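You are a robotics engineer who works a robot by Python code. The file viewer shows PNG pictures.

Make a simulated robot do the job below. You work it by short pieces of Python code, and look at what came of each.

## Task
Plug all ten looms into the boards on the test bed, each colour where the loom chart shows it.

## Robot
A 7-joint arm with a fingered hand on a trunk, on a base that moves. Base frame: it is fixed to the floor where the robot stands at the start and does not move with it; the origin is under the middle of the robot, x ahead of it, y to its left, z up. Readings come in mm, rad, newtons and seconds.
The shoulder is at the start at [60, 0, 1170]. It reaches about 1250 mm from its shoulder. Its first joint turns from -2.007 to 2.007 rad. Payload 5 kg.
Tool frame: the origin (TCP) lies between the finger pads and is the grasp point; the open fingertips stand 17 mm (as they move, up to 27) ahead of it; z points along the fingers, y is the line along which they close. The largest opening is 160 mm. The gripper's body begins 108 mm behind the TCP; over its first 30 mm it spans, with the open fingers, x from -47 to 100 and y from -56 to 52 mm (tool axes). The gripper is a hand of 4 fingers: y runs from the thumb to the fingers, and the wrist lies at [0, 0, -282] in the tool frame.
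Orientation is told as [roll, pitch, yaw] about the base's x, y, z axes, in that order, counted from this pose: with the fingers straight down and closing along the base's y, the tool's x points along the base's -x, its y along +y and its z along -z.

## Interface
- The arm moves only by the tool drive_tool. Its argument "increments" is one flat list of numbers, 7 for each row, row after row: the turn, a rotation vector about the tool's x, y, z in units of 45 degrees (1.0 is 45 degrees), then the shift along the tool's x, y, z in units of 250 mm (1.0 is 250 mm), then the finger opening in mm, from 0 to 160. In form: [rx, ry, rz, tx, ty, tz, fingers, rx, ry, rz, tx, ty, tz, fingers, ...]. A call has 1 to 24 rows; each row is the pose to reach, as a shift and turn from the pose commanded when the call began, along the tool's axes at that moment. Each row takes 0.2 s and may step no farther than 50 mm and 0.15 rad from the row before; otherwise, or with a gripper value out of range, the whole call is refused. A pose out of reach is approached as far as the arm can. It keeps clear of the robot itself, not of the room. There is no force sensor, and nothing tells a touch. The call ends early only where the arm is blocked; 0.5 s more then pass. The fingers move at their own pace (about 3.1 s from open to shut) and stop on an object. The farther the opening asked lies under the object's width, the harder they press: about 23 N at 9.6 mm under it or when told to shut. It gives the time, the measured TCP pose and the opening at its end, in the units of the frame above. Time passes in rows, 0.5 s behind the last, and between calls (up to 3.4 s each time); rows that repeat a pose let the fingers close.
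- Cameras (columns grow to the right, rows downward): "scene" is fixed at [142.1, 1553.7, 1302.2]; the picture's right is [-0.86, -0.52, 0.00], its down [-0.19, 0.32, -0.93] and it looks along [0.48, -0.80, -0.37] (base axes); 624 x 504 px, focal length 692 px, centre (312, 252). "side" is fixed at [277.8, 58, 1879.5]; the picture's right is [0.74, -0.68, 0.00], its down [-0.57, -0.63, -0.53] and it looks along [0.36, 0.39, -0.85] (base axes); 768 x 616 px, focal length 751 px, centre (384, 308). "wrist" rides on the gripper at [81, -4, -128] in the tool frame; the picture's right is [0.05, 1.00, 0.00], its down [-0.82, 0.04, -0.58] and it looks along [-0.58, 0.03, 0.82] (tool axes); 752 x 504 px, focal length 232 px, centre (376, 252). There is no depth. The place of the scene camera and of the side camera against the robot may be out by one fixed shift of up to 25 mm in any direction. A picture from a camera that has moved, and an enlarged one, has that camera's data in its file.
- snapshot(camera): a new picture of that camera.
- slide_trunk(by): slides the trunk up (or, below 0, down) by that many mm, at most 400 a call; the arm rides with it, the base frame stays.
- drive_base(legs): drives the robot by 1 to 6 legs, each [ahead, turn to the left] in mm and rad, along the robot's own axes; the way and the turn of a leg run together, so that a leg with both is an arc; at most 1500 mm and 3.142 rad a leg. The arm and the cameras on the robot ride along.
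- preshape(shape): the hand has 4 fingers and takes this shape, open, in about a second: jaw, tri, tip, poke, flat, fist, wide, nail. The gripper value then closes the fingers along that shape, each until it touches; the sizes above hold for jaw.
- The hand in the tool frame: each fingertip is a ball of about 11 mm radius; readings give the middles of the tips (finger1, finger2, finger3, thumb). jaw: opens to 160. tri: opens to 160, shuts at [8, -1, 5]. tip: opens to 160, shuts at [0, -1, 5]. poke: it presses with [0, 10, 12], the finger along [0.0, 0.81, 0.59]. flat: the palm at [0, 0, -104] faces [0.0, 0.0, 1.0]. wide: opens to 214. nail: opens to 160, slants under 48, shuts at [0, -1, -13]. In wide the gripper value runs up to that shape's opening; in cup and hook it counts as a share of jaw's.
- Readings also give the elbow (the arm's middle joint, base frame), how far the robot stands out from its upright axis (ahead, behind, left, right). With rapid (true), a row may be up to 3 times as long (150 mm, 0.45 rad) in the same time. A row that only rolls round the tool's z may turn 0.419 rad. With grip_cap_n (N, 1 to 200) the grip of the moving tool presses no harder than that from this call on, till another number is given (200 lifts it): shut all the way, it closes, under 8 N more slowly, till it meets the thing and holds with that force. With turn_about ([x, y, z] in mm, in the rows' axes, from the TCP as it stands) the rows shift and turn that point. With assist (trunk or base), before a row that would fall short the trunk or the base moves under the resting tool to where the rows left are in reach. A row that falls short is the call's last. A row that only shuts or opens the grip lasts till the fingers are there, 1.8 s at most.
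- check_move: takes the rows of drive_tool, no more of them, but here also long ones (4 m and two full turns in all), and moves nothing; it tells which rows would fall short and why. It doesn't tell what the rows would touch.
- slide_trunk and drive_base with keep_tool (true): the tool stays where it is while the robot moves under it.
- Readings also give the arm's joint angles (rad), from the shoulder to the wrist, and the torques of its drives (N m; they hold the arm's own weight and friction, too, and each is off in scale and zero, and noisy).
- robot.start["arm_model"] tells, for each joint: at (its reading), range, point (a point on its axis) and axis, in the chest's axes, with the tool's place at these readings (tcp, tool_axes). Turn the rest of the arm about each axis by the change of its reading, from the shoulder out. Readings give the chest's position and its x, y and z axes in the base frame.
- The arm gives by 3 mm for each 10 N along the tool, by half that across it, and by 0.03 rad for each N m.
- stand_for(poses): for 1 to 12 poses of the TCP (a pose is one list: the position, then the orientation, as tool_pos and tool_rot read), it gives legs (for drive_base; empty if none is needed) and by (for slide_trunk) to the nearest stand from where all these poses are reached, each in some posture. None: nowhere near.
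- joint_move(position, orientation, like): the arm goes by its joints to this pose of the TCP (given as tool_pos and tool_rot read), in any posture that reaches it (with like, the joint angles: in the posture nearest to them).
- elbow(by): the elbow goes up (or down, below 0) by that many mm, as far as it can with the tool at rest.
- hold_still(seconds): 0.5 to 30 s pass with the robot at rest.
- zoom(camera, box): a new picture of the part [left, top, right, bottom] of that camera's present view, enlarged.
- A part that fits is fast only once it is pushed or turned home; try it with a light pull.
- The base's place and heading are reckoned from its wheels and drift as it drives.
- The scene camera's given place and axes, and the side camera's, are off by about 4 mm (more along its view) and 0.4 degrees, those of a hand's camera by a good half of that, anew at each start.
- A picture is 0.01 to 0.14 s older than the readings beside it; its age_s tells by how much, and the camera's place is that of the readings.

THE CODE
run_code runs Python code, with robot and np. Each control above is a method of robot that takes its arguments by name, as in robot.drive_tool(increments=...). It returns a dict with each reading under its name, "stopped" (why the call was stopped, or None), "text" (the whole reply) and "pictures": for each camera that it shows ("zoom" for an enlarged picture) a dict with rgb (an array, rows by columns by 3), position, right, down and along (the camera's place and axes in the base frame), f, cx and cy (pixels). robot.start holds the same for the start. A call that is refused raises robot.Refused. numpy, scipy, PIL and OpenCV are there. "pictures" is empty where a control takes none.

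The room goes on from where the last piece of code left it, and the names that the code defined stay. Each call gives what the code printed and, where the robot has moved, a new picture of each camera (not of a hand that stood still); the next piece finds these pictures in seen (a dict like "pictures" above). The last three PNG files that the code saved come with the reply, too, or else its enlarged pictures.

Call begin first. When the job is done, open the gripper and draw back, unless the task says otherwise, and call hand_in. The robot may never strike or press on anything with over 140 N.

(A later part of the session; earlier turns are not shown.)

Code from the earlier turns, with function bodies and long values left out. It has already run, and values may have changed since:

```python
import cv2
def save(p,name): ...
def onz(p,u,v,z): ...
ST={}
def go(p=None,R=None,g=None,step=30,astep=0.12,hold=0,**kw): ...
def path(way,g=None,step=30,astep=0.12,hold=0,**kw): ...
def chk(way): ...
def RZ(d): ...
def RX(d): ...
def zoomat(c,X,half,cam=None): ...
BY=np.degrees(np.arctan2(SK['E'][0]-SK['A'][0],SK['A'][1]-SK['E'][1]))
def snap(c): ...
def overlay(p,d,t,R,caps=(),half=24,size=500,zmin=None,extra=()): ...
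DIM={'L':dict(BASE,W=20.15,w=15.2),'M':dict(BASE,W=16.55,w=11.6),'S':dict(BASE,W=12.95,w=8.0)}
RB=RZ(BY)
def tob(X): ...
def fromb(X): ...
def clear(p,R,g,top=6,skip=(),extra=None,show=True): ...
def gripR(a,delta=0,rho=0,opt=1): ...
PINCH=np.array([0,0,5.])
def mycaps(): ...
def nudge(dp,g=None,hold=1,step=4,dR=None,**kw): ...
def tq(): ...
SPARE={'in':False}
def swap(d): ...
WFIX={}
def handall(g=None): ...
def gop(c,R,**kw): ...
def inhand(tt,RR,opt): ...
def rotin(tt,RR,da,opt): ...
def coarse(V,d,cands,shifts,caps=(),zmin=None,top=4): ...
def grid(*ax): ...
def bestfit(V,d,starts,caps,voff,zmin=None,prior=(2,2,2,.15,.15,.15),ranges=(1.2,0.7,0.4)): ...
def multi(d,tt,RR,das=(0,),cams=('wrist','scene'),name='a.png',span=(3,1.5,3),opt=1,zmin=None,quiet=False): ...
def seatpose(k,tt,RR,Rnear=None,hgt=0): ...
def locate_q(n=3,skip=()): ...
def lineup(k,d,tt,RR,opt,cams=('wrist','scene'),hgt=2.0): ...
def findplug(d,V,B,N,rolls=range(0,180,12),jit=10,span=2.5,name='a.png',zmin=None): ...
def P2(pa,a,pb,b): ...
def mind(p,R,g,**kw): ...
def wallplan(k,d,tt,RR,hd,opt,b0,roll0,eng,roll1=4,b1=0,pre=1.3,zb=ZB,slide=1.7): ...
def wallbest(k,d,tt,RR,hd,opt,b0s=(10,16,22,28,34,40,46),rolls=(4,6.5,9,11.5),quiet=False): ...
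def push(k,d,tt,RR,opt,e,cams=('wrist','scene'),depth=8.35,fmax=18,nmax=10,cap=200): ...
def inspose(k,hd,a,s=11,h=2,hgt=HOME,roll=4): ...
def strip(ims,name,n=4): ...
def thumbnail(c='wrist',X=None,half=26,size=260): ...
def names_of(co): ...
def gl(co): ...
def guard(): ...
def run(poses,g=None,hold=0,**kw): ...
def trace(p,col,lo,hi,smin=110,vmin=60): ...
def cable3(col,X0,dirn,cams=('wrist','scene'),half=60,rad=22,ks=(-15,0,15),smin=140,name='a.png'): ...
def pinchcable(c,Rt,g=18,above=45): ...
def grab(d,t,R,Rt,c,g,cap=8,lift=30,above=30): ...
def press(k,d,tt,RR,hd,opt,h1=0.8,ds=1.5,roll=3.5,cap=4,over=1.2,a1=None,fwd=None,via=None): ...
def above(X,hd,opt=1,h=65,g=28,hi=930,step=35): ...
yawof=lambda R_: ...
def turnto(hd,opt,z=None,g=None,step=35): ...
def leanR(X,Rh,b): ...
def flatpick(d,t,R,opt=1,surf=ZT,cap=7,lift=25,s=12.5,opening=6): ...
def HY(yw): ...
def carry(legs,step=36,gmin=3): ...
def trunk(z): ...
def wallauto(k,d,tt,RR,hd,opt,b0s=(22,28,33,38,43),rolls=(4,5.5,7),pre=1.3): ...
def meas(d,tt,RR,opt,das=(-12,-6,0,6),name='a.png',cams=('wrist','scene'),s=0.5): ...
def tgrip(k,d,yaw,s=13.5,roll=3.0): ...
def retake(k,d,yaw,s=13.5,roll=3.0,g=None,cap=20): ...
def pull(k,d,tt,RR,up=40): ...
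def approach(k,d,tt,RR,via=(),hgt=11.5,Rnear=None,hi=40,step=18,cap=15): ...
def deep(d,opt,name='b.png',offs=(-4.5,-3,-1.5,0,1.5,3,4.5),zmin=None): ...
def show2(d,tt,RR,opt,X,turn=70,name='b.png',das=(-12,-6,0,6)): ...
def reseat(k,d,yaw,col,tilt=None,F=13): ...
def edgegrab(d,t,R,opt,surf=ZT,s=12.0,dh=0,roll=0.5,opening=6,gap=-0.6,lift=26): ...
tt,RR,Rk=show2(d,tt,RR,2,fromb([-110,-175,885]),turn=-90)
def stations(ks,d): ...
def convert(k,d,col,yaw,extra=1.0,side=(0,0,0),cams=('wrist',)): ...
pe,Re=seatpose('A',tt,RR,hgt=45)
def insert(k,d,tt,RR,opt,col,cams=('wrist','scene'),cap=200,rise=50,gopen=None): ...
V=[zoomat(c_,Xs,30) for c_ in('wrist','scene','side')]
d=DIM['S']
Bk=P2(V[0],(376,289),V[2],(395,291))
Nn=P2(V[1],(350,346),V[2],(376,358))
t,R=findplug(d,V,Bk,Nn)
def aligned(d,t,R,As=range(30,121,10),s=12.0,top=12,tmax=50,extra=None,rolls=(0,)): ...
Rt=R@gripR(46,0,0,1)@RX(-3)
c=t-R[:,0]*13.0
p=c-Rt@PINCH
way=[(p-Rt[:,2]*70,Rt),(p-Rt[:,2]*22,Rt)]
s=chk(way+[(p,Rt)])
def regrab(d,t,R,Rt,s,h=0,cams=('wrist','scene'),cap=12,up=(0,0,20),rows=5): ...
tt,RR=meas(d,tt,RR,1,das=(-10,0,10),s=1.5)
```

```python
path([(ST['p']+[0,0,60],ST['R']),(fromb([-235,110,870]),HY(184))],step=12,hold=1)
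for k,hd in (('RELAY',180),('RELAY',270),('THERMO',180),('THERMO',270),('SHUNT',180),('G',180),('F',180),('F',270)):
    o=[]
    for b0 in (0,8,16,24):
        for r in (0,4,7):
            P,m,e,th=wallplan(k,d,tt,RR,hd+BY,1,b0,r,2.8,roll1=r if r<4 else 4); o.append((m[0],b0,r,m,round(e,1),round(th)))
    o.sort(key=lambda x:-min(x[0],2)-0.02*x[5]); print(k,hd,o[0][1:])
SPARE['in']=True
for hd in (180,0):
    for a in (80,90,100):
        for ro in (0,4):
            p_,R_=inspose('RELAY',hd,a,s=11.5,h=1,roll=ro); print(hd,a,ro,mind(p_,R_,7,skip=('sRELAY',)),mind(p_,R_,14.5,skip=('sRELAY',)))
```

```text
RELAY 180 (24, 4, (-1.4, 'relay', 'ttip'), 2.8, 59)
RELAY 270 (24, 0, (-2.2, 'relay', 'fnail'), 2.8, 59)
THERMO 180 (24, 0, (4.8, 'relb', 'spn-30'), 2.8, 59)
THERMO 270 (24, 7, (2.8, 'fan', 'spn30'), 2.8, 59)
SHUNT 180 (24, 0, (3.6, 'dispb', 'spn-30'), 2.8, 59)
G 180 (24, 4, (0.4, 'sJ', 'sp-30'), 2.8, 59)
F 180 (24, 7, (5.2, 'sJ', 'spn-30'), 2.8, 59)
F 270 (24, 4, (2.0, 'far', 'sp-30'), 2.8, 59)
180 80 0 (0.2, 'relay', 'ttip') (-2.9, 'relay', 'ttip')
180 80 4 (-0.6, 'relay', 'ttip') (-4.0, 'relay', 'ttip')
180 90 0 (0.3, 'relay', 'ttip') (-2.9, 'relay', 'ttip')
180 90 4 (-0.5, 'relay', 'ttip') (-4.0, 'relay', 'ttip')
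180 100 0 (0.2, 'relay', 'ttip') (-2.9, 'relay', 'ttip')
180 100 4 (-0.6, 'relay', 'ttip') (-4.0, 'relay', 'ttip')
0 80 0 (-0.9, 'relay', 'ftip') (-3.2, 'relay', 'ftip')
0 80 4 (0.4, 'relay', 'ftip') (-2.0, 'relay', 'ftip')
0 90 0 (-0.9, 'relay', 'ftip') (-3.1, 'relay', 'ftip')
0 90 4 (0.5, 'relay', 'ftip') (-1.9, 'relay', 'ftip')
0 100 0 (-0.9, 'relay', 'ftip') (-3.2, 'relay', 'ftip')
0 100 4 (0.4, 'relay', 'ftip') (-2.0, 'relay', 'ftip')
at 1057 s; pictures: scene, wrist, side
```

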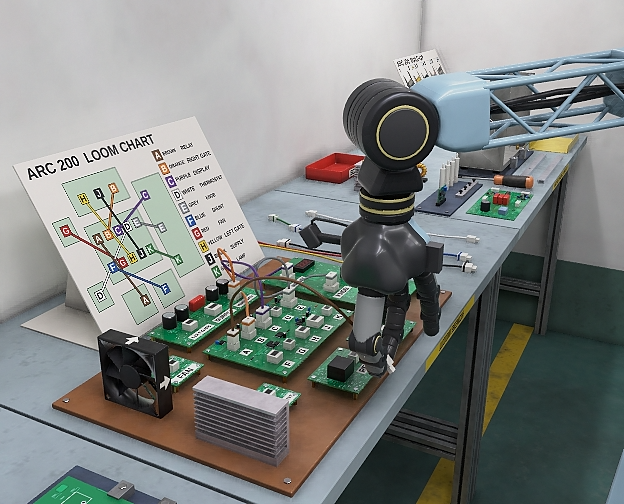

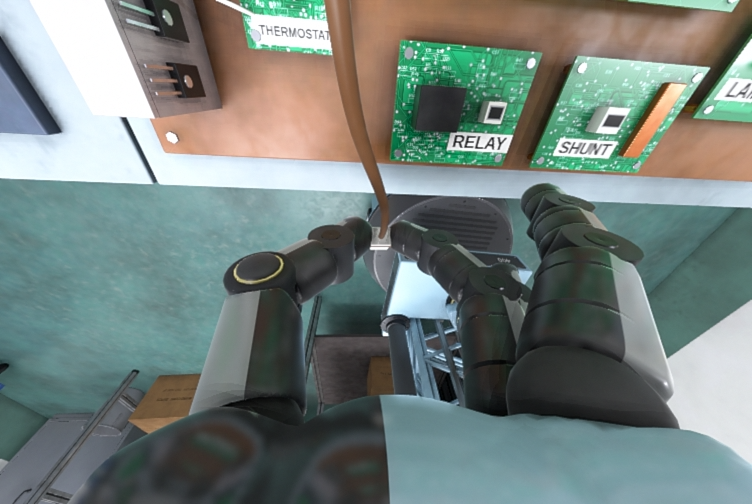

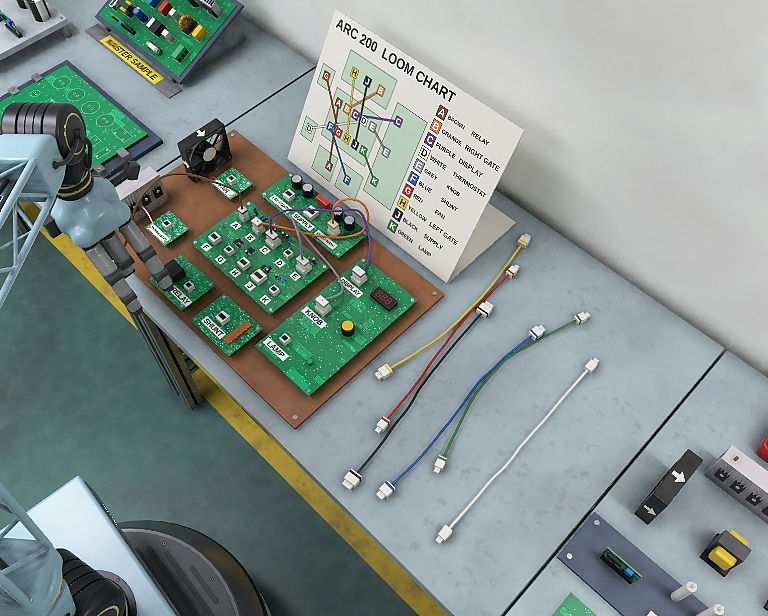

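```python
go(fromb([-110,150,875]),HY(184),step=12); trunk(760)
tt,RR=wallauto('THERMO',d,tt,RR,180+BY,1,b0s=(12,18,24),rolls=(0,2,4))
tt,RR,Rk=show2(d,tt,RR,1,fromb([-150,110,885]),turn=70)
pe,Re=seatpose('RELAY',tt,RR,Rnear=Rk); SPARE['in']=True; clear(pe-[0,0,0.5],Re,ST['r']['grip_width'],skip=('sRELAY',))
pe,Re=seatpose('RELAY',tt,RR,Rnear=RZ(180)@Rk); clear(pe-[0,0,0.5],Re,ST['r']['grip_width'],skip=('sRELAY',))
```

```text
trunk None 756.7 [-0.31  0.29  0.49  1.55 -0.17  1.36  2.31]
wall (24, 2, 2.8, (3.2, 'hs', 'tprox'), 2.8, 59)
[(-2.8, [0.56, 0.29]), (0.4, [0.69, 0.49]), (-0.3, [0.53, 0.5]), (-0.2, [0.54, 0.46]), (-0.1, [0.54, 0.46]), (0.3, [0.54, 0.43]), (4.0, [0.51, 0.3])]
a 93 s 11.5 h -0.3 y [0.09 0.99 0.09] [0.69, 0.49]
Traceback (most recent call last):
  File "code176", line 3, in <module>
    tt,RR,Rk=show2(d,tt,RR,1,fromb([-150,110,885]),turn=70)
             ~~~~~^^^^^^^^^^^^^^^^^^^^^^^^^^^^^^^^^^^^^^^^^
  File "code159", line 14, in show2
    tt,RR=deep(d,opt,name); assert min(ST['fq'])>0.55
                                   ^^^^^^^^^^^^^^^^^^
AssertionError
at 1074 s; pictures: scene, wrist, side, b.png
```

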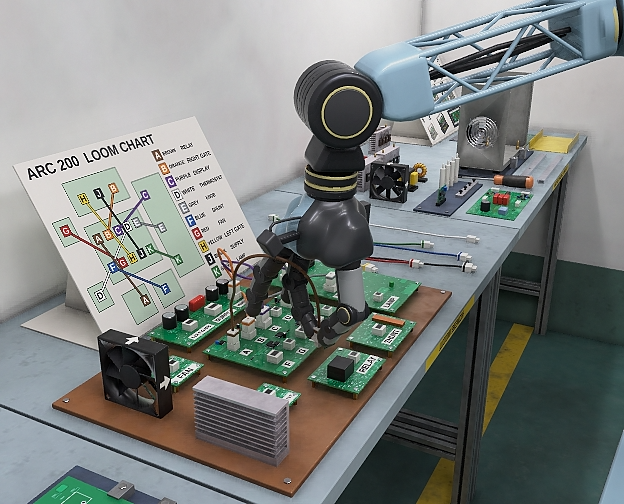

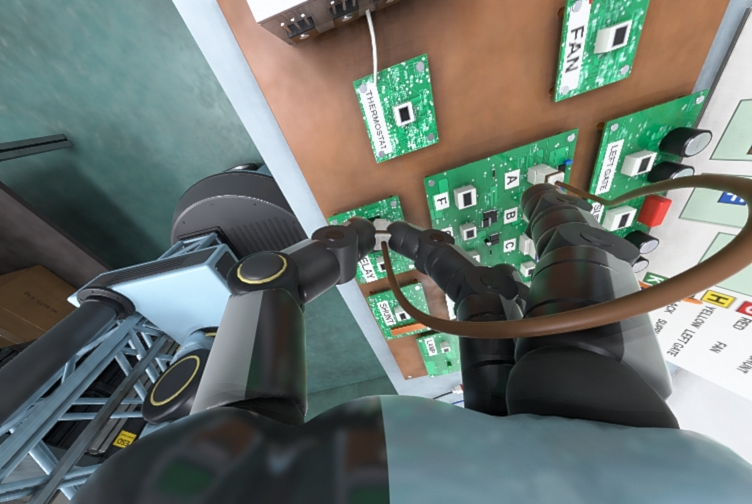

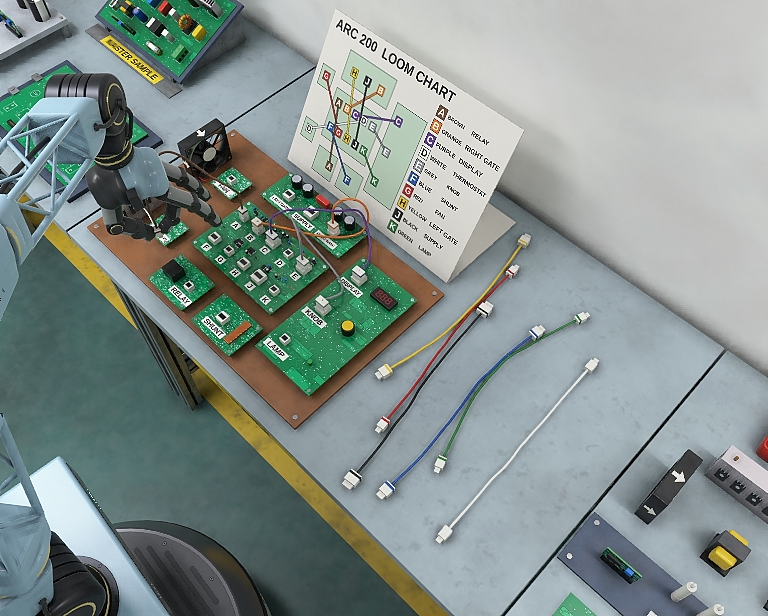

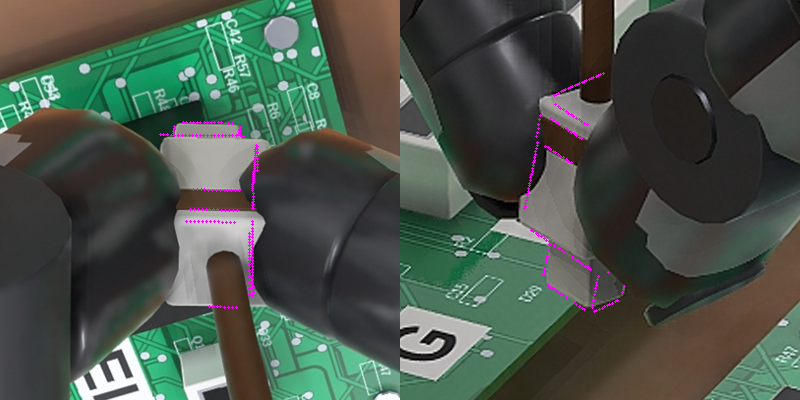

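```python
def wide(d,opt,name='b.png',rx=(-12,-6,0,6,12),rz=(-8,0,8),zmin=None):
    """refit the last views from starts tilted about the tool's x and z"""
    V=ST['V']; t0_,R0_=ST['plug']; w=V[0]; caps=mycaps(); c=t0_-R0_[:,0]*11; cands=[]
    for ax in rx:
        for az in rz:
            Q=w['tR']@RX(ax)@RZ(az)@w['tR'].T; cands.append((c+Q@(t0_-c),Q@R0_))
    st=coarse(V,d,cands,grid((1.5,.5),(1.5,.5),(1.5,.5)),caps,zmin,top=5)
    fx=WFIX.get('t')==ST['r']['time']
    bestfit(V,d,st,caps,[(0.15 if fx else 0.5) if p['name']=='wrist' else 0.1 for p in V],zmin)
    return deep(d,opt,name,offs=(-3,-1.5,0,1.5,3),zmin=zmin)
tt,RR=wide(d,1)
Rk=RZ(-70)@ST['R']
pe,Re=seatpose('RELAY',tt,RR,Rnear=Rk); SPARE['in']=True; clear(pe-[0,0,0.5],Re,ST['r']['grip_width'],skip=('sRELAY',)); print(ST['r']['grip_width'])
pe,Re=seatpose('RELAY',tt,RR,Rnear=RZ(180)@Rk); clear(pe-[0,0,0.5],Re,ST['r']['grip_width'],skip=('sRELAY',))
```

```text
[(-0.1, [0.67, 0.47]), (-0.0, [0.67, 0.48]), (0.1, [0.67, 0.48]), (0.0, [0.67, 0.53]), (0.6, [0.64, 0.52])]
a 93 s 11.6 h -0.4 y [0.09 0.99 0.09] [0.67, 0.53]
[(-1.5, 'shb', 'spn30'), (1.5, 'shb', 'sp30'), (2.0, 'shb', 'spn-30'), (2.5, 'relay', 'ttip'), (3.1, 'sSHUNT', 'sp30'), (7.1, 'relb', 'fnail')]
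6.2
[(-2.7, 'relay', 'ftip'), (1.7, 'relay', 'fj'), (1.9, 'relay', 'fmid'), (5.3, 'thb', 'spn-30'), (7.1, 'relb', 'fnail'), (9.3, 'relb', 'ftip')]
at 1074 s; pictures: b.png
```

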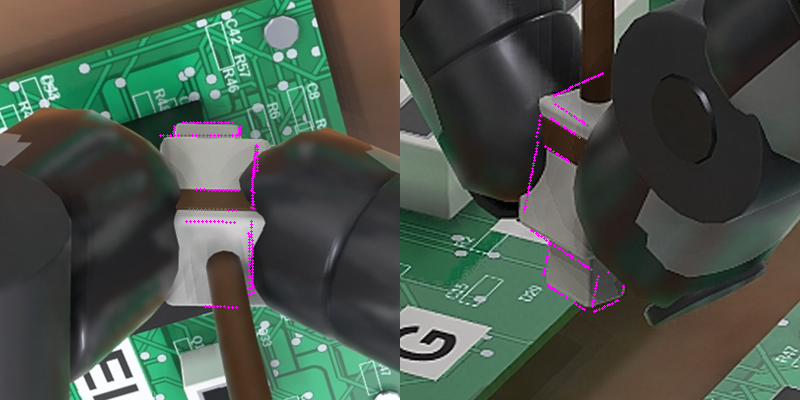

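```python
Xp=ST['plug'][0]
strip([thumbnail(c_,X=Xp-ST['plug'][1][:,0]*5,half=17,size=500) for c_ in('wrist','scene','side')],'a.png',3)
```

```text
at 1078 s; pictures: a.png
```

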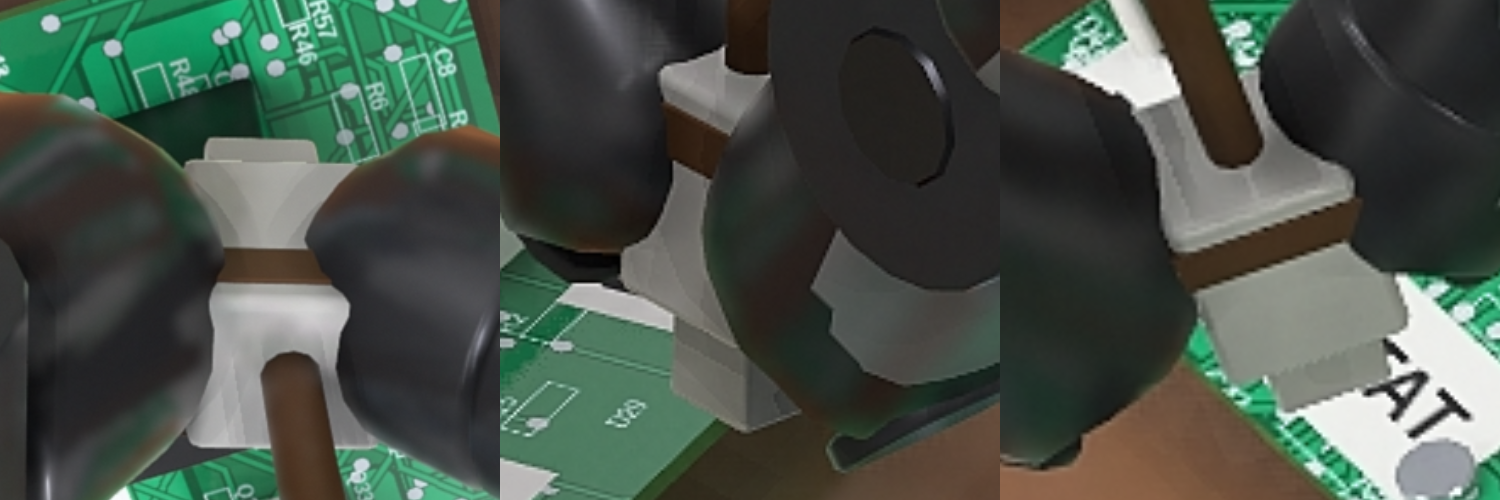

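```python
RRn=(gripR(92,0,0,1)@RX(-4)).T; ttn=PINCH+RRn@[11.6,0,0]
locate_q(); multi(d,ttn,RRn,das=(-4,0,4),cams=('wrist','scene','side'),name=None,span=(2.5,1.5,2.5),opt=1,quiet=True)
tt,RR=deep(d,1,offs=(-1.5,0,1.5))
pe,Re=seatpose('RELAY',tt,RR,Rnear=Rk); SPARE['in']=True; clear(pe-[0,0,0.5],Re,ST['r']['grip_width'],skip=('sRELAY',))
```

```text
[(-1.5, [0.54, 0.21, 0.26]), (0.0, [0.56, 0.2, 0.41]), (2.5, [0.59, 0.35, 0.47])]
a 92 s 11.7 h -4.1 y [-0.08  1.    0.01] [0.59, 0.35, 0.47]
[(0.8, 'relay', 'ttip'), (6.9, 'relb', 'tnail'), (9.2, 'relb', 'fnail'), (9.8, 'relb', 'ttip'), (17.0, 'shb', 'spn30'), (17.3, 'sSHUNT', 'spn-30')]
at 1082 s; pictures: b.png
```

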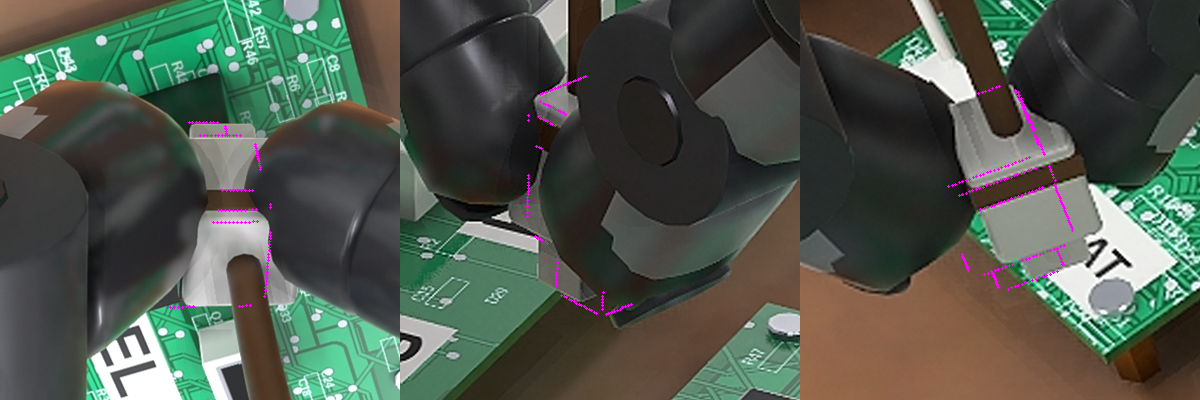

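```python
nudge([0,0,0],g=0,hold=2,grip_cap_n=9); print(ST['r']['grip_width'],ST['r']['fingertips'])
locate_q(); multi(d,ttn,RRn,das=(-4,0,4),cams=('wrist','scene','side'),name=None,span=(3,5,3),opt=1,quiet=True)
tt,RR=wide(d,1,rx=(-6,0,6),rz=(-5,0,5)); print(inhand(tt,RR,1))
```

```text
0.3 [[30.3, 94.1, 4.4], [0.5, 6.8, 8.1], [-30.3, 95.2, 4.8], [0.2, -7.4, 4.6]]
[(-2.1, [0.39, 0.29, 0.75]), (-1.5, [0.6, 0.38, 0.0]), (0.0, [0.3, 0.29, 0.67]), (1.3, [0.6, 0.11, 0.61]), (2.7, [0.17, 0.24, 0.49])]
a 93 s 11.2 h 0.1 y [0.16 0.96 0.25] [0.39, 0.29, 0.75]
(np.float64(92.52259313360783), array([-11.24,  -6.7 ,   0.06]))
at 1086 s; pictures: scene, wrist, side, b.png
```

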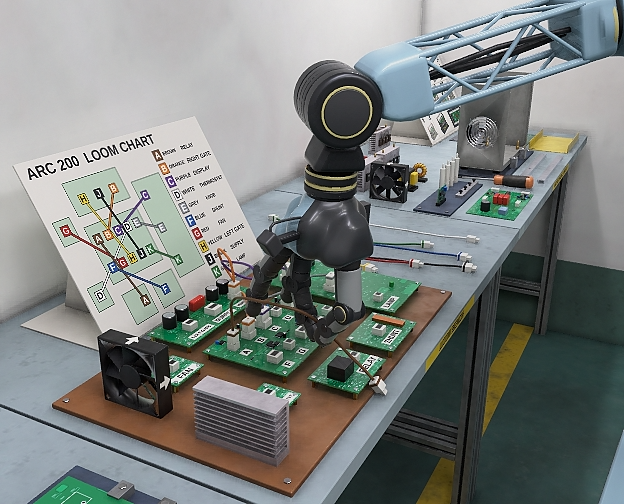

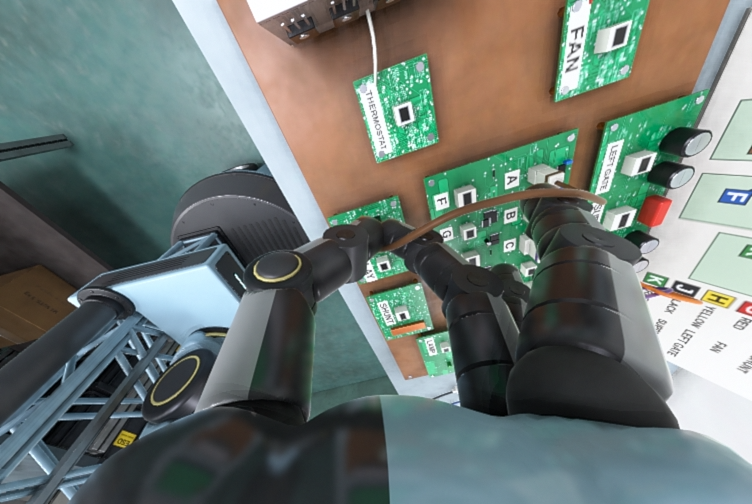

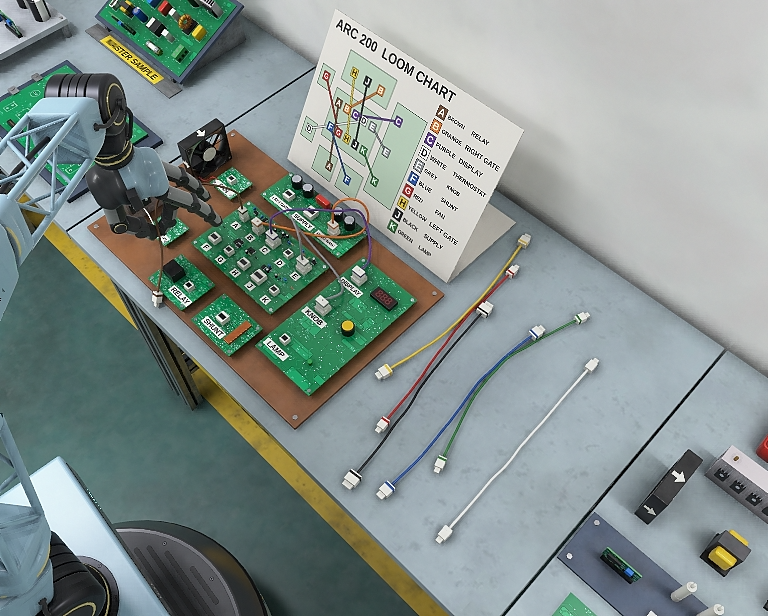

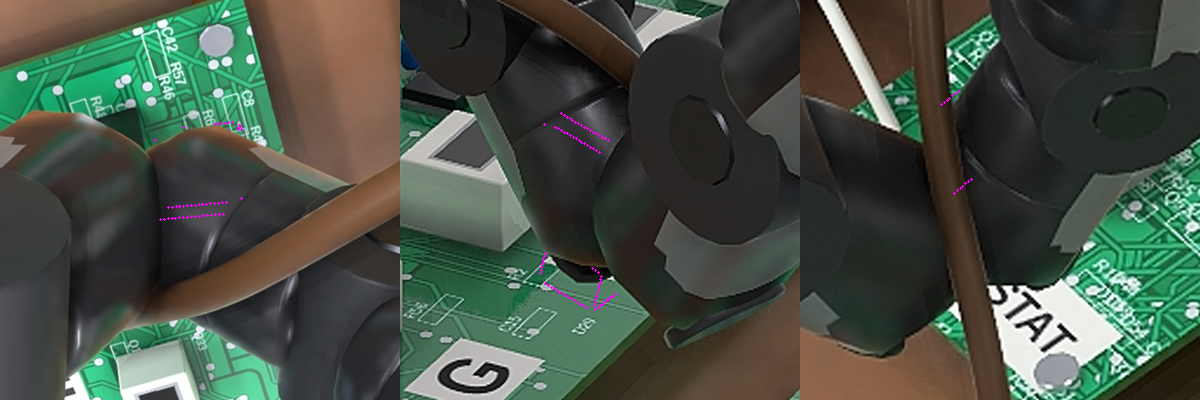

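```python
nudge([0,0,0],g=34,hold=5,grip_cap_n=200); SPARE['in']=False
nudge([0,0,70],step=10,hold=2)
Xs=onz(snap('side'),157,298,790); print(tob(Xs))
save(np.hstack([cv2.resize(zoomat(c_,Xs,70)['rgb'],(620,500)) for c_ in('scene','side')]),'a.png')
```

```text
[-212.6    63.48  790.  ]
at 1090 s; pictures: scene, wrist, side, a.png
```

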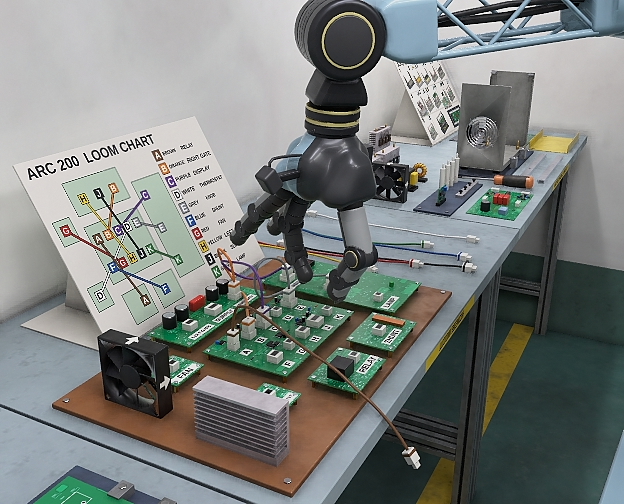

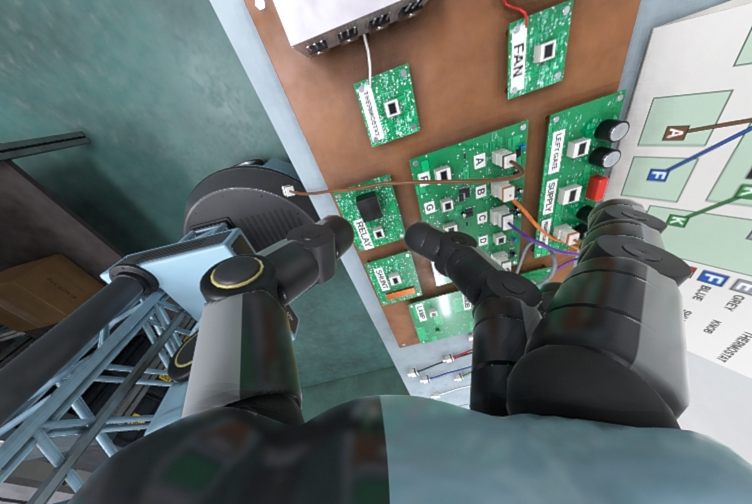

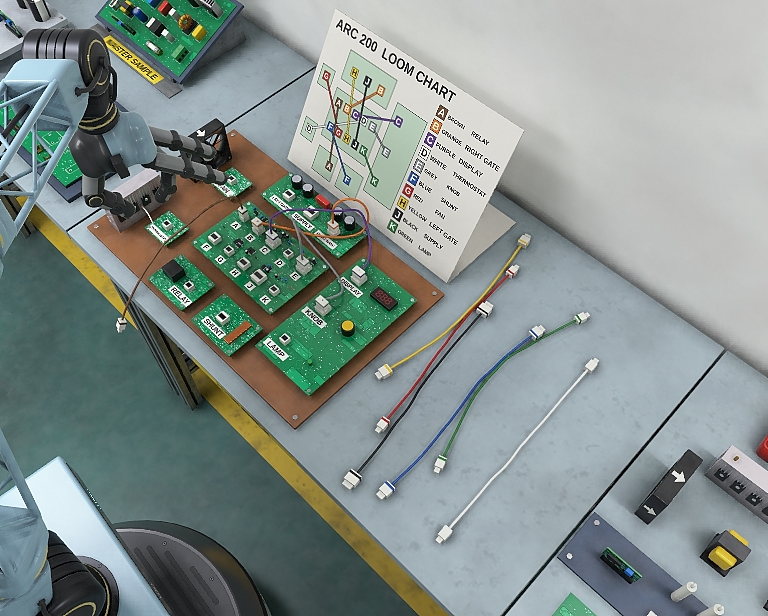

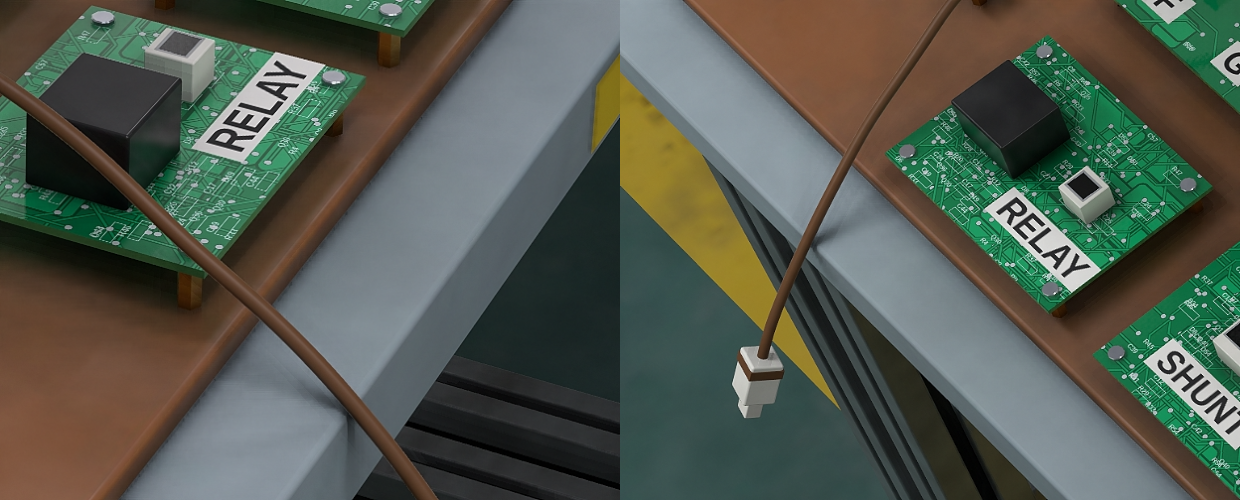

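```python
Xs=P2(snap('scene'),(412,457),snap('side'),(122,324)); print(tob(Xs))
go(np.r_[Xs[:2]+[0,0],900.],HY(175),step=25); trunk(665)
go(Xs+[-12,0,75],HY(172),g=24,step=15,hold=2)
V=[zoomat(c_,Xs,30) for c_ in('wrist','scene','side')]
n_=RB@np.array([-0.56,0,-0.83])
t,R=findplug(d,V,Xs-n_*13,Xs+n_*13,jit=10,span=4)
o=aligned(d,t,R,As=range(30,151,8),top=5,rolls=(3,))
```

```text
[-278.08  102.73  734.04]
trunk None 664.7 [-0.12 -0.09  0.64  1.7   0.02  1.55  2.4 ]
bed [-282.67  102.92  728.06] heading -174 slant 57 roll 17 [0.72, 0.89, 0.81]
(2.5, 0, 'w', 46, 3, 'yaw 173 tilt 17', (12.3, 'table', 'tprox'), (13.6, 'table', 'tprox'))
(2.2, 0, 'w', 54, 3, 'yaw 172 tilt 13', (5.1, 'table', 'tprox'), (6.4, 'table', 'tprox'))
(1.8, 0, 'w', 38, 3, 'yaw 175 tilt 23', (16.0, 'table', 'tj'), (16.1, 'table', 'sp30'))
(1.2, 0, 'w', 30, 3, 'yaw 176 tilt 30', (17.3, 'table', 'ttip'), (18.3, 'table', 'sp30'))
(-4.3, 0, 'w', 62, 3, 'yaw 171 tilt 13', (-2.1, 'table', 'tprox'), (-0.8, 'table', 'tprox'))
at 1097 s; pictures: scene, wrist, side, a.png
```

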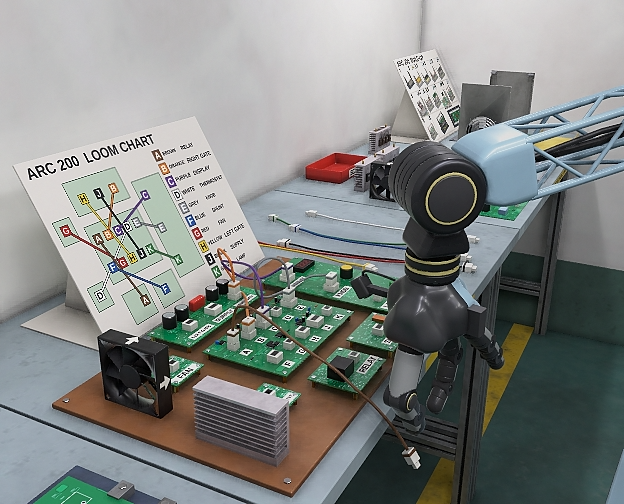

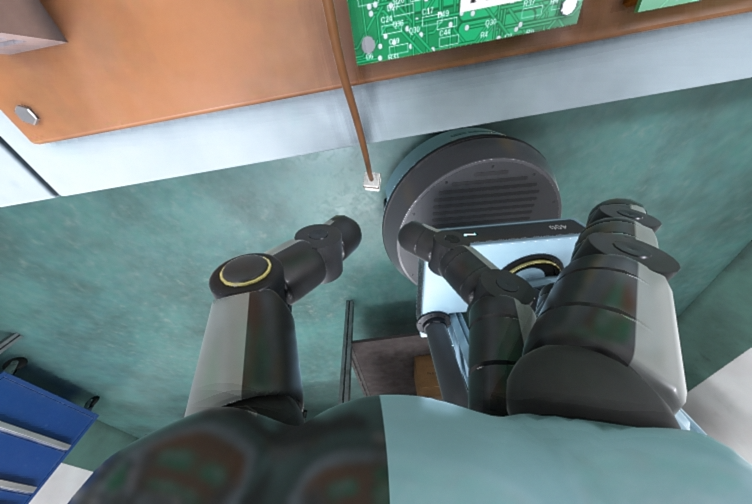

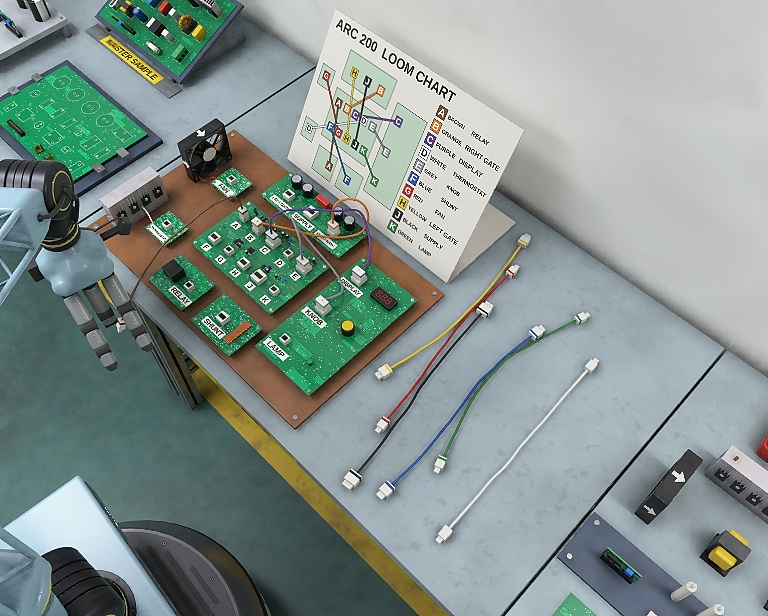

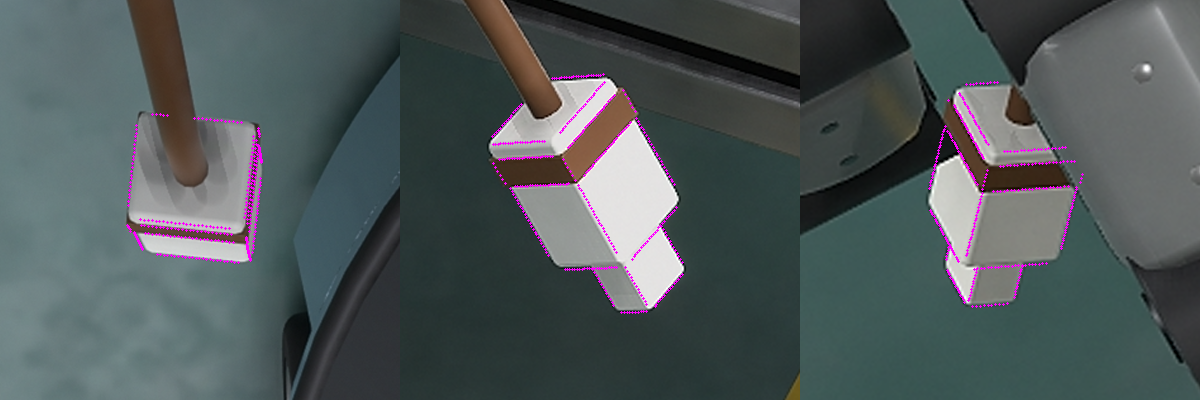

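```python
Rt=R@gripR(53,0,0,1)@RX(-3); c=t-R[:,0]*13.0; p=c-Rt@PINCH
way=[(p-Rt[:,2]*45,Rt),(p-Rt[:,2]*22,Rt)]; s=chk(way+[(p,Rt)]); assert s.startswith('every'),s
path(way,g=24,step=15,hold=3)
tt,RR=regrab(d,t,R,Rt,13.8,h=-0.5,up=(-3,0,8),cap=6)
for g_,cp in ((8.5,200),(5.4,200),(2.2,200),(0,200),(5.4,200),(8.5,200),(0,6),(0,15),(5.4,200)):
    r=nudge([0,0,0],g=g_,hold=4,grip_cap_n=cp); print(g_,cp,r['grip_width'],r['fingertips'][1],r['fingertips'][3])
tt,RR=meas(d,tt,RR,1,das=(-10,0,10),s=1.5)
```

```text
moved [ 0.3  -0.96 -0.81] [0.72, 0.78] [-0.31  0.17 -0.34]
closed 8.6
8.5 200 9.6 [0.1, 17.5, 6.2] [-0.1, -17.2, 3.7]
5.4 200 9.2 [-0.1, 15.9, 5.9] [-0.2, -16.4, 3.5]
2.2 200 9.1 [-0.1, 15.9, 5.9] [-0.1, -15.1, 3.1]
0 200 9.1 [-0.1, 15.9, 5.9] [-0.1, -15.1, 3.1]
5.4 200 8.3 [-0.1, 15.9, 5.9] [0.4, -15.9, 4.6]
8.5 200 8.9 [0.5, 15.3, 7.0] [0.0, -17.0, 4.1]
0 6 8.9 [0.0, 15.0, 5.8] [0.0, -17.0, 4.1]
0 15 8.9 [0.0, 15.0, 5.8] [-0.2, -16.0, 3.2]
5.4 200 8.5 [-0.3, 15.9, 6.1] [-0.2, -16.0, 3.2]
bed [-286.82  103.05  737.71] n [-0.64  0.04 -0.77] [0.82, 0.82] a=46.0 pinch [-12.35  -1.27  -1.  ] y [-0.07  1.    0.07] g 8.5
at 1115 s; pictures: scene, wrist, side, b.png, a.png
```

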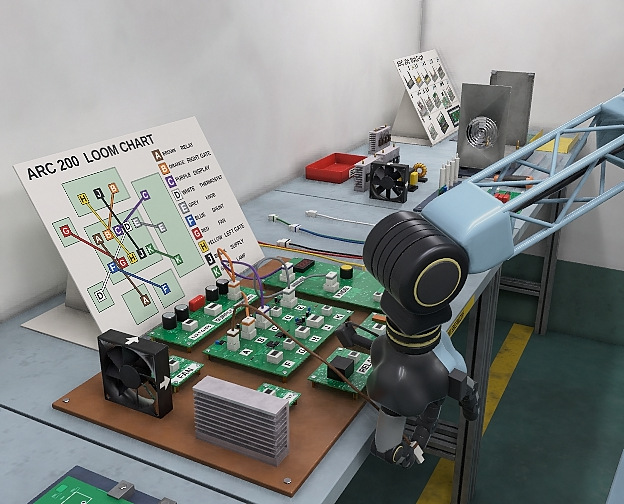

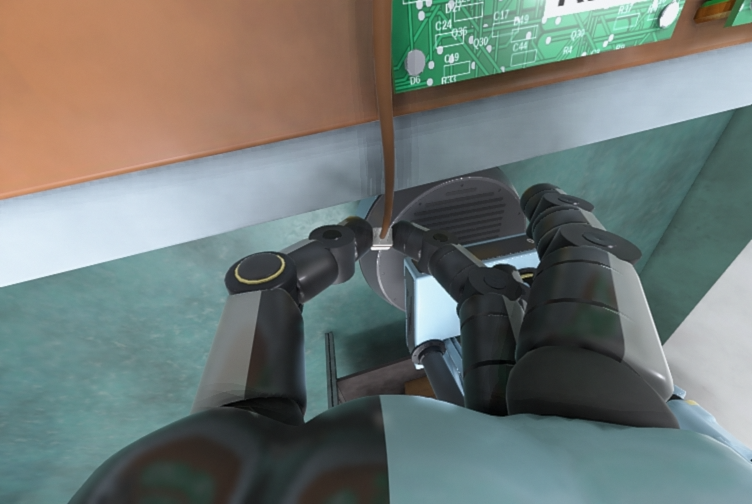

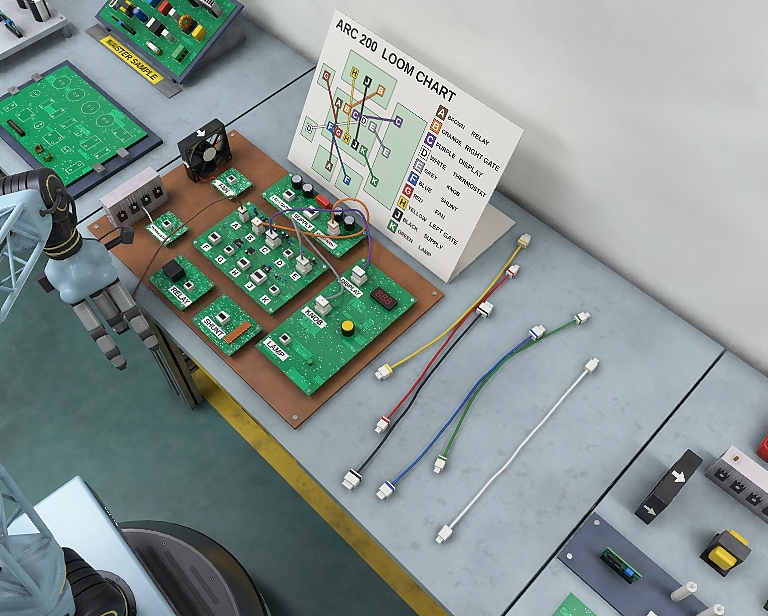

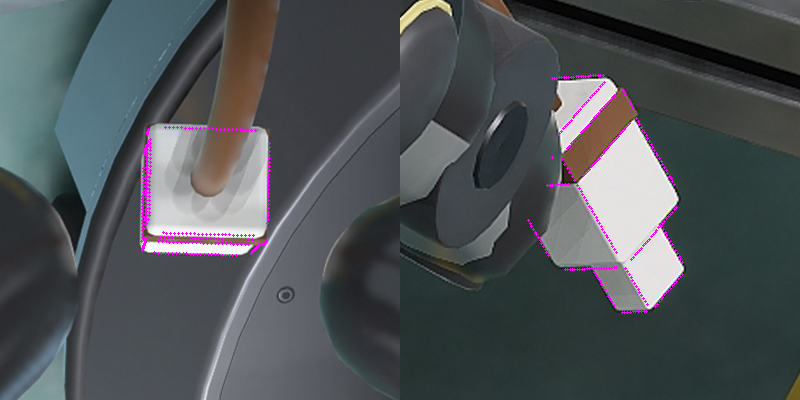

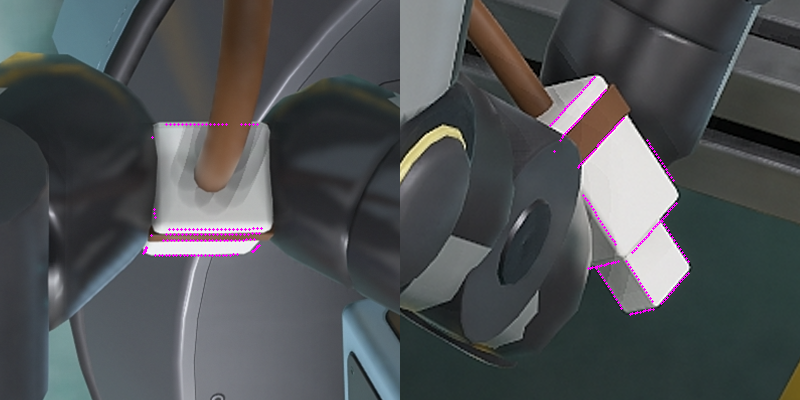

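```python
def wall(k,d,tt,RR,hd,opt,cap=6,par=None,pre=1.3):
    par=par or wallbest(k,d,tt,RR,hd,opt); assert par[4][0]>-0.3
    P,m,e,th=wallplan(k,d,tt,RR,hd,opt,*par[1:4],pre=pre); n=RZ(hd)[:,0]; a0,pin=inhand(tt,RR,opt)
    c0,Ra=P[0]
    gop(c0+[0,0,16],Ra,step=12,astep=0.1,hold=0); gop(c0+[0,0,5],Ra,step=5,hold=1)
    locate_q(2,skip=(k,)); w=snap('wrist'); ow=w['tp']-ST['p']
    gop(c0-ow,Ra,step=3,hold=1,g=max(0,d['W']-8.0),grip_cap_n=cap)
    ST['p']=c0-Ra@PINCH; ST['R']=Ra
    run([(c-R_@PINCH,R_) for c,R_ in [((c0+P[1][0])/2,Ra)]+P[1:]],hold=1); g1=ST['r']['grip_width']
    nudge(-n*5,step=3,hold=0,grip_cap_n=15); nudge([0,0,16],step=6,hold=1); print('g',g1,ST['r']['grip_width'],'tips',round(ST['r']['fingertips'][1][1]-ST['r']['fingertips'][3][1],1))
    tt,RR=rotin(tt,RR,90-a0,opt); return tt-RR[:,2]*1.9*(90-a0)/70-RR[:,0]*1.0,RR
def show2(d,tt,RR,opt,X,turn=70,name='b.png',das=(-12,-6,0,6),cams=('wrist','scene')):
    Rk=ST['R'].copy(); go(np.array(X,float),RZ(turn)@Rk,step=18,astep=0.14,hold=2); locate_q()
    multi(d,tt,RR,das=das,cams=cams,name=None,span=(3,3,3.5),opt=opt,quiet=True)
    tt,RR=deep(d,opt,name,offs=(-3,-1.5,0,1.5,3)); print('side',inhand(tt,RR,opt)[1][1].round(1),'g',ST['r']['grip_width']); assert min(ST['fq'])>0.55
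    return tt,RR,Rk
def approach(k,d,tt,RR,via=(),hgt=11.8,Rnear=None,hi=40,step=18,cap=15):
    pe,Re=seatpose(k,tt,RR,Rnear=Rnear,hgt=hgt); SPARE['in']=True
    print('seat clear',end=' '); clear(pe-[0,0,hgt+0.5],Re,ST['r']['grip_width'],skip=('s'+k,),top=4)
    way=[(np.array(X_,float),Re if R_ is None else R_) for X_,R_ in via]+[(pe+[0,0,hi],Re),(pe,Re)]
    s=chk(way); assert s.startswith('every'),s
    path(way[:-1],step=step,astep=0.14); go(pe,Re,step=8,hold=1,grip_cap_n=cap)
path([(ST['p']+[-5,0,70],ST['R']),(fromb([-235,110,875]),HY(184)),(fromb([-110,150,875]),HY(184))],step=16,hold=0); trunk(740)
tt,RR=wallauto('THERMO',d,tt,RR,180+BY,1,b0s=(18,24),rolls=(2,4))
tt,RR,Rk=show2(d,tt,RR,1,fromb([-150,110,880]),turn=62,cams=('wrist','scene','side'))
approach('RELAY',d,tt,RR,Rnear=Rk,hi=30)
tt,RR,e=lineup('RELAY',d,tt,RR,1,cams=('wrist',),hgt=2.5)
```

```text
trunk None 737.6 [-0.17  0.32  0.69  1.52 -0.23  1.41  2.37]
wall (18, 2, 2.8, (4.2, 'hs', 'tprox'), 2.8, 54)
g 7.6 7.6 tips 30.5
[(-2.1, [0.75, 0.52, 0.29]), (-0.1, [0.65, 0.83, 0.8]), (-0.0, [0.71, 0.81, 0.78]), (2.3, [0.72, 0.55, 0.38]), (2.5, [0.8, 0.44, 0.43])]
a 91 s 11.8 h -0.3 y [-0.08  1.   -0.01] [0.71, 0.81, 0.78]
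side -1.5 g 8.5
seat clear [(-2.5, 'relay', 'ttip'), (6.9, 'relb', 'tnail'), (9.3, 'relb', 'fnail'), (9.8, 'relb', 'ttip')]
nose [-2.    0.03  3.7 ] turn [-1.5 -0.2  0.1] [0.83] a 92 s 11.8 h -0.3 g 8.5 fix 3
nose [ 1.12 -0.37  3.26] turn [-0.7 -0.1  0.2] [0.83] a 92 s 11.8 h -0.3 g 8.5 fix 3
nose [-0.35  0.23  2.15] turn [-0.7 -0.2  0.3] [0.9] a 92 s 11.8 h -0.3 g 8.5 fix 3
at 1136 s; pictures: scene, wrist, side, b.png, a.png
```

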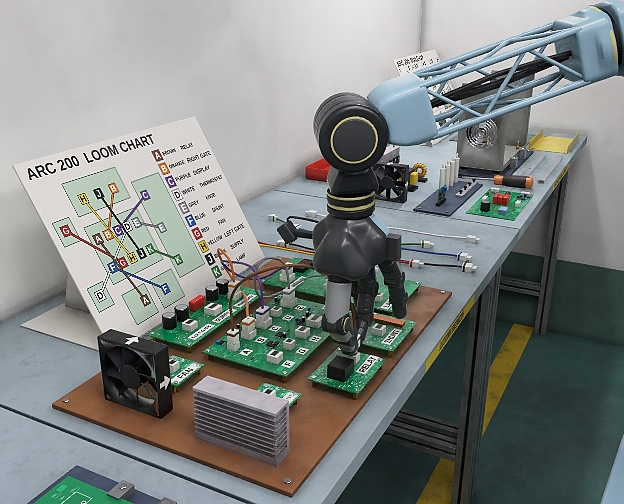

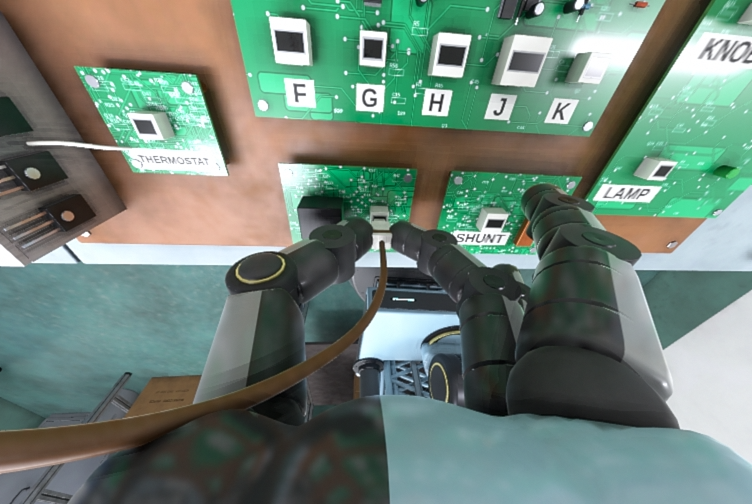

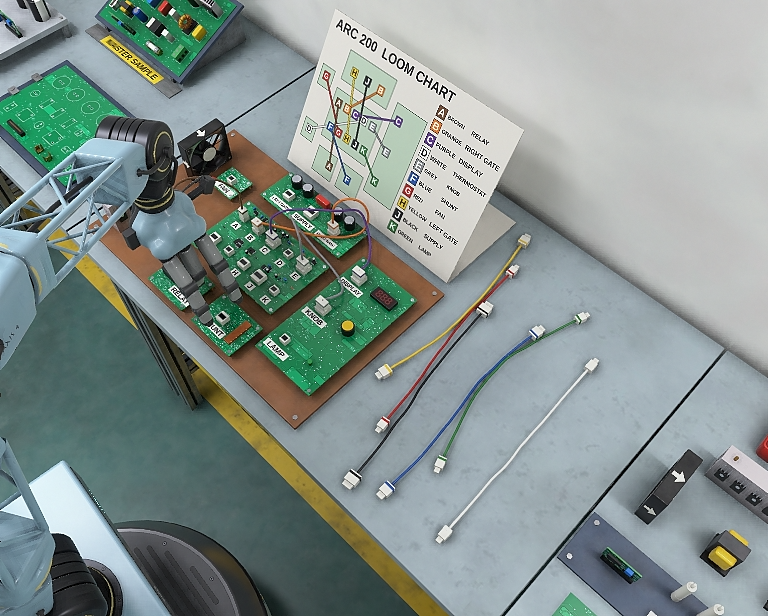

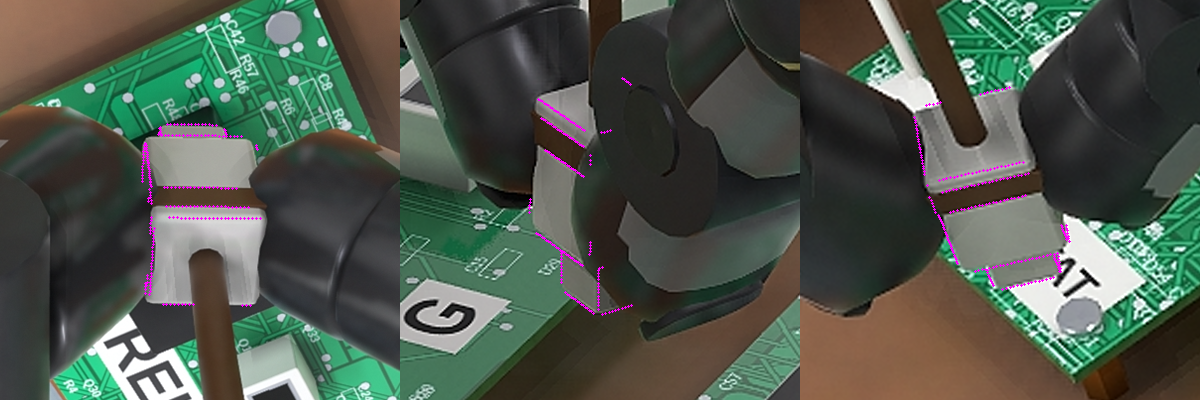

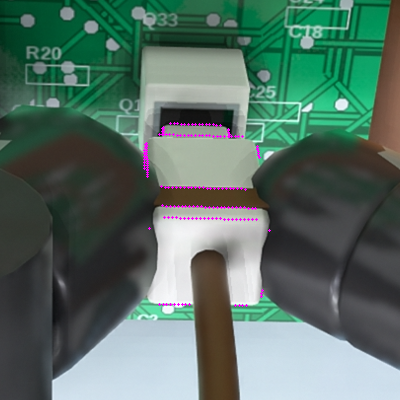

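```python
d=DIM['S']
nudge([0,0,0],g=1.5,hold=1,grip_cap_n=20)
tt,RR,e=lineup('RELAY',d,tt,RR,1,cams=('wrist',),hgt=2.2)
print(e)
assert np.abs(e[:2]).max()<0.8
tt,RR,e=push('RELAY',d,tt,RR,1,e,cams=('wrist',),cap=20,depth=6.8,fmax=16)
clear(ST['p'],ST['R'],d['W']-2,skip=('sRELAY',),top=4)
```

```text
nose [-0.62  0.49  2.57] turn [ 1.7 -0.3  0.2] [0.89] a 92 s 11.5 h -0.5 g 8.5 fix 3
nose [-0.11  0.06  1.8 ] turn [-0.2  0.3  0.5] [0.87] a 92 s 11.5 h -0.5 g 8.4 fix 3
[-0.11  0.06  1.8 ]
nose [-0.04  0.03 -0.68] turn [ 0.9  0.1 -0.2] [0.81] a 92 s 11.4 h -0.5 g 8.4 fix 3
    F [-0. -0. -0.] cmd 3.0
nose [-0.11  0.67 -2.36] turn [ 1.3 -0.1 -0.8] [0.82] a 92 s 11.4 h -0.5 g 8.5 fix 3
    F [-0. -1.  2.] cmd 5.2
nose [-0.13  0.54 -3.41] turn [ 4.3 -1.9 -2.1] [0.83] a 94 s 11.1 h -0.5 g 8.5 fix 3
    F [1. 0. 5.] cmd 8.2
nose [-0.25  1.67 -5.18] turn [ 7.9 -0.2 -4.5] [0.76] a 93 s 10.8 h -0.5 g 8.6 fix 3
    F [ 0. -1.  7.] cmd 11.2
nose [-0.43  2.7  -6.83] turn [ 8.8  0.8 -3.8] [0.78] a 92 s 11.1 h -0.8 g 9.2 fix 3
    F [-1. -2. 12.] cmd 14.2
[(-3.2, 'relay', 'ttip'), (6.8, 'relb', 'tnail'), (9.5, 'relb', 'fnail'), (9.7, 'relb', 'ttip')]
at 1142 s; pictures: scene, wrist, side, a.png, b.png
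```

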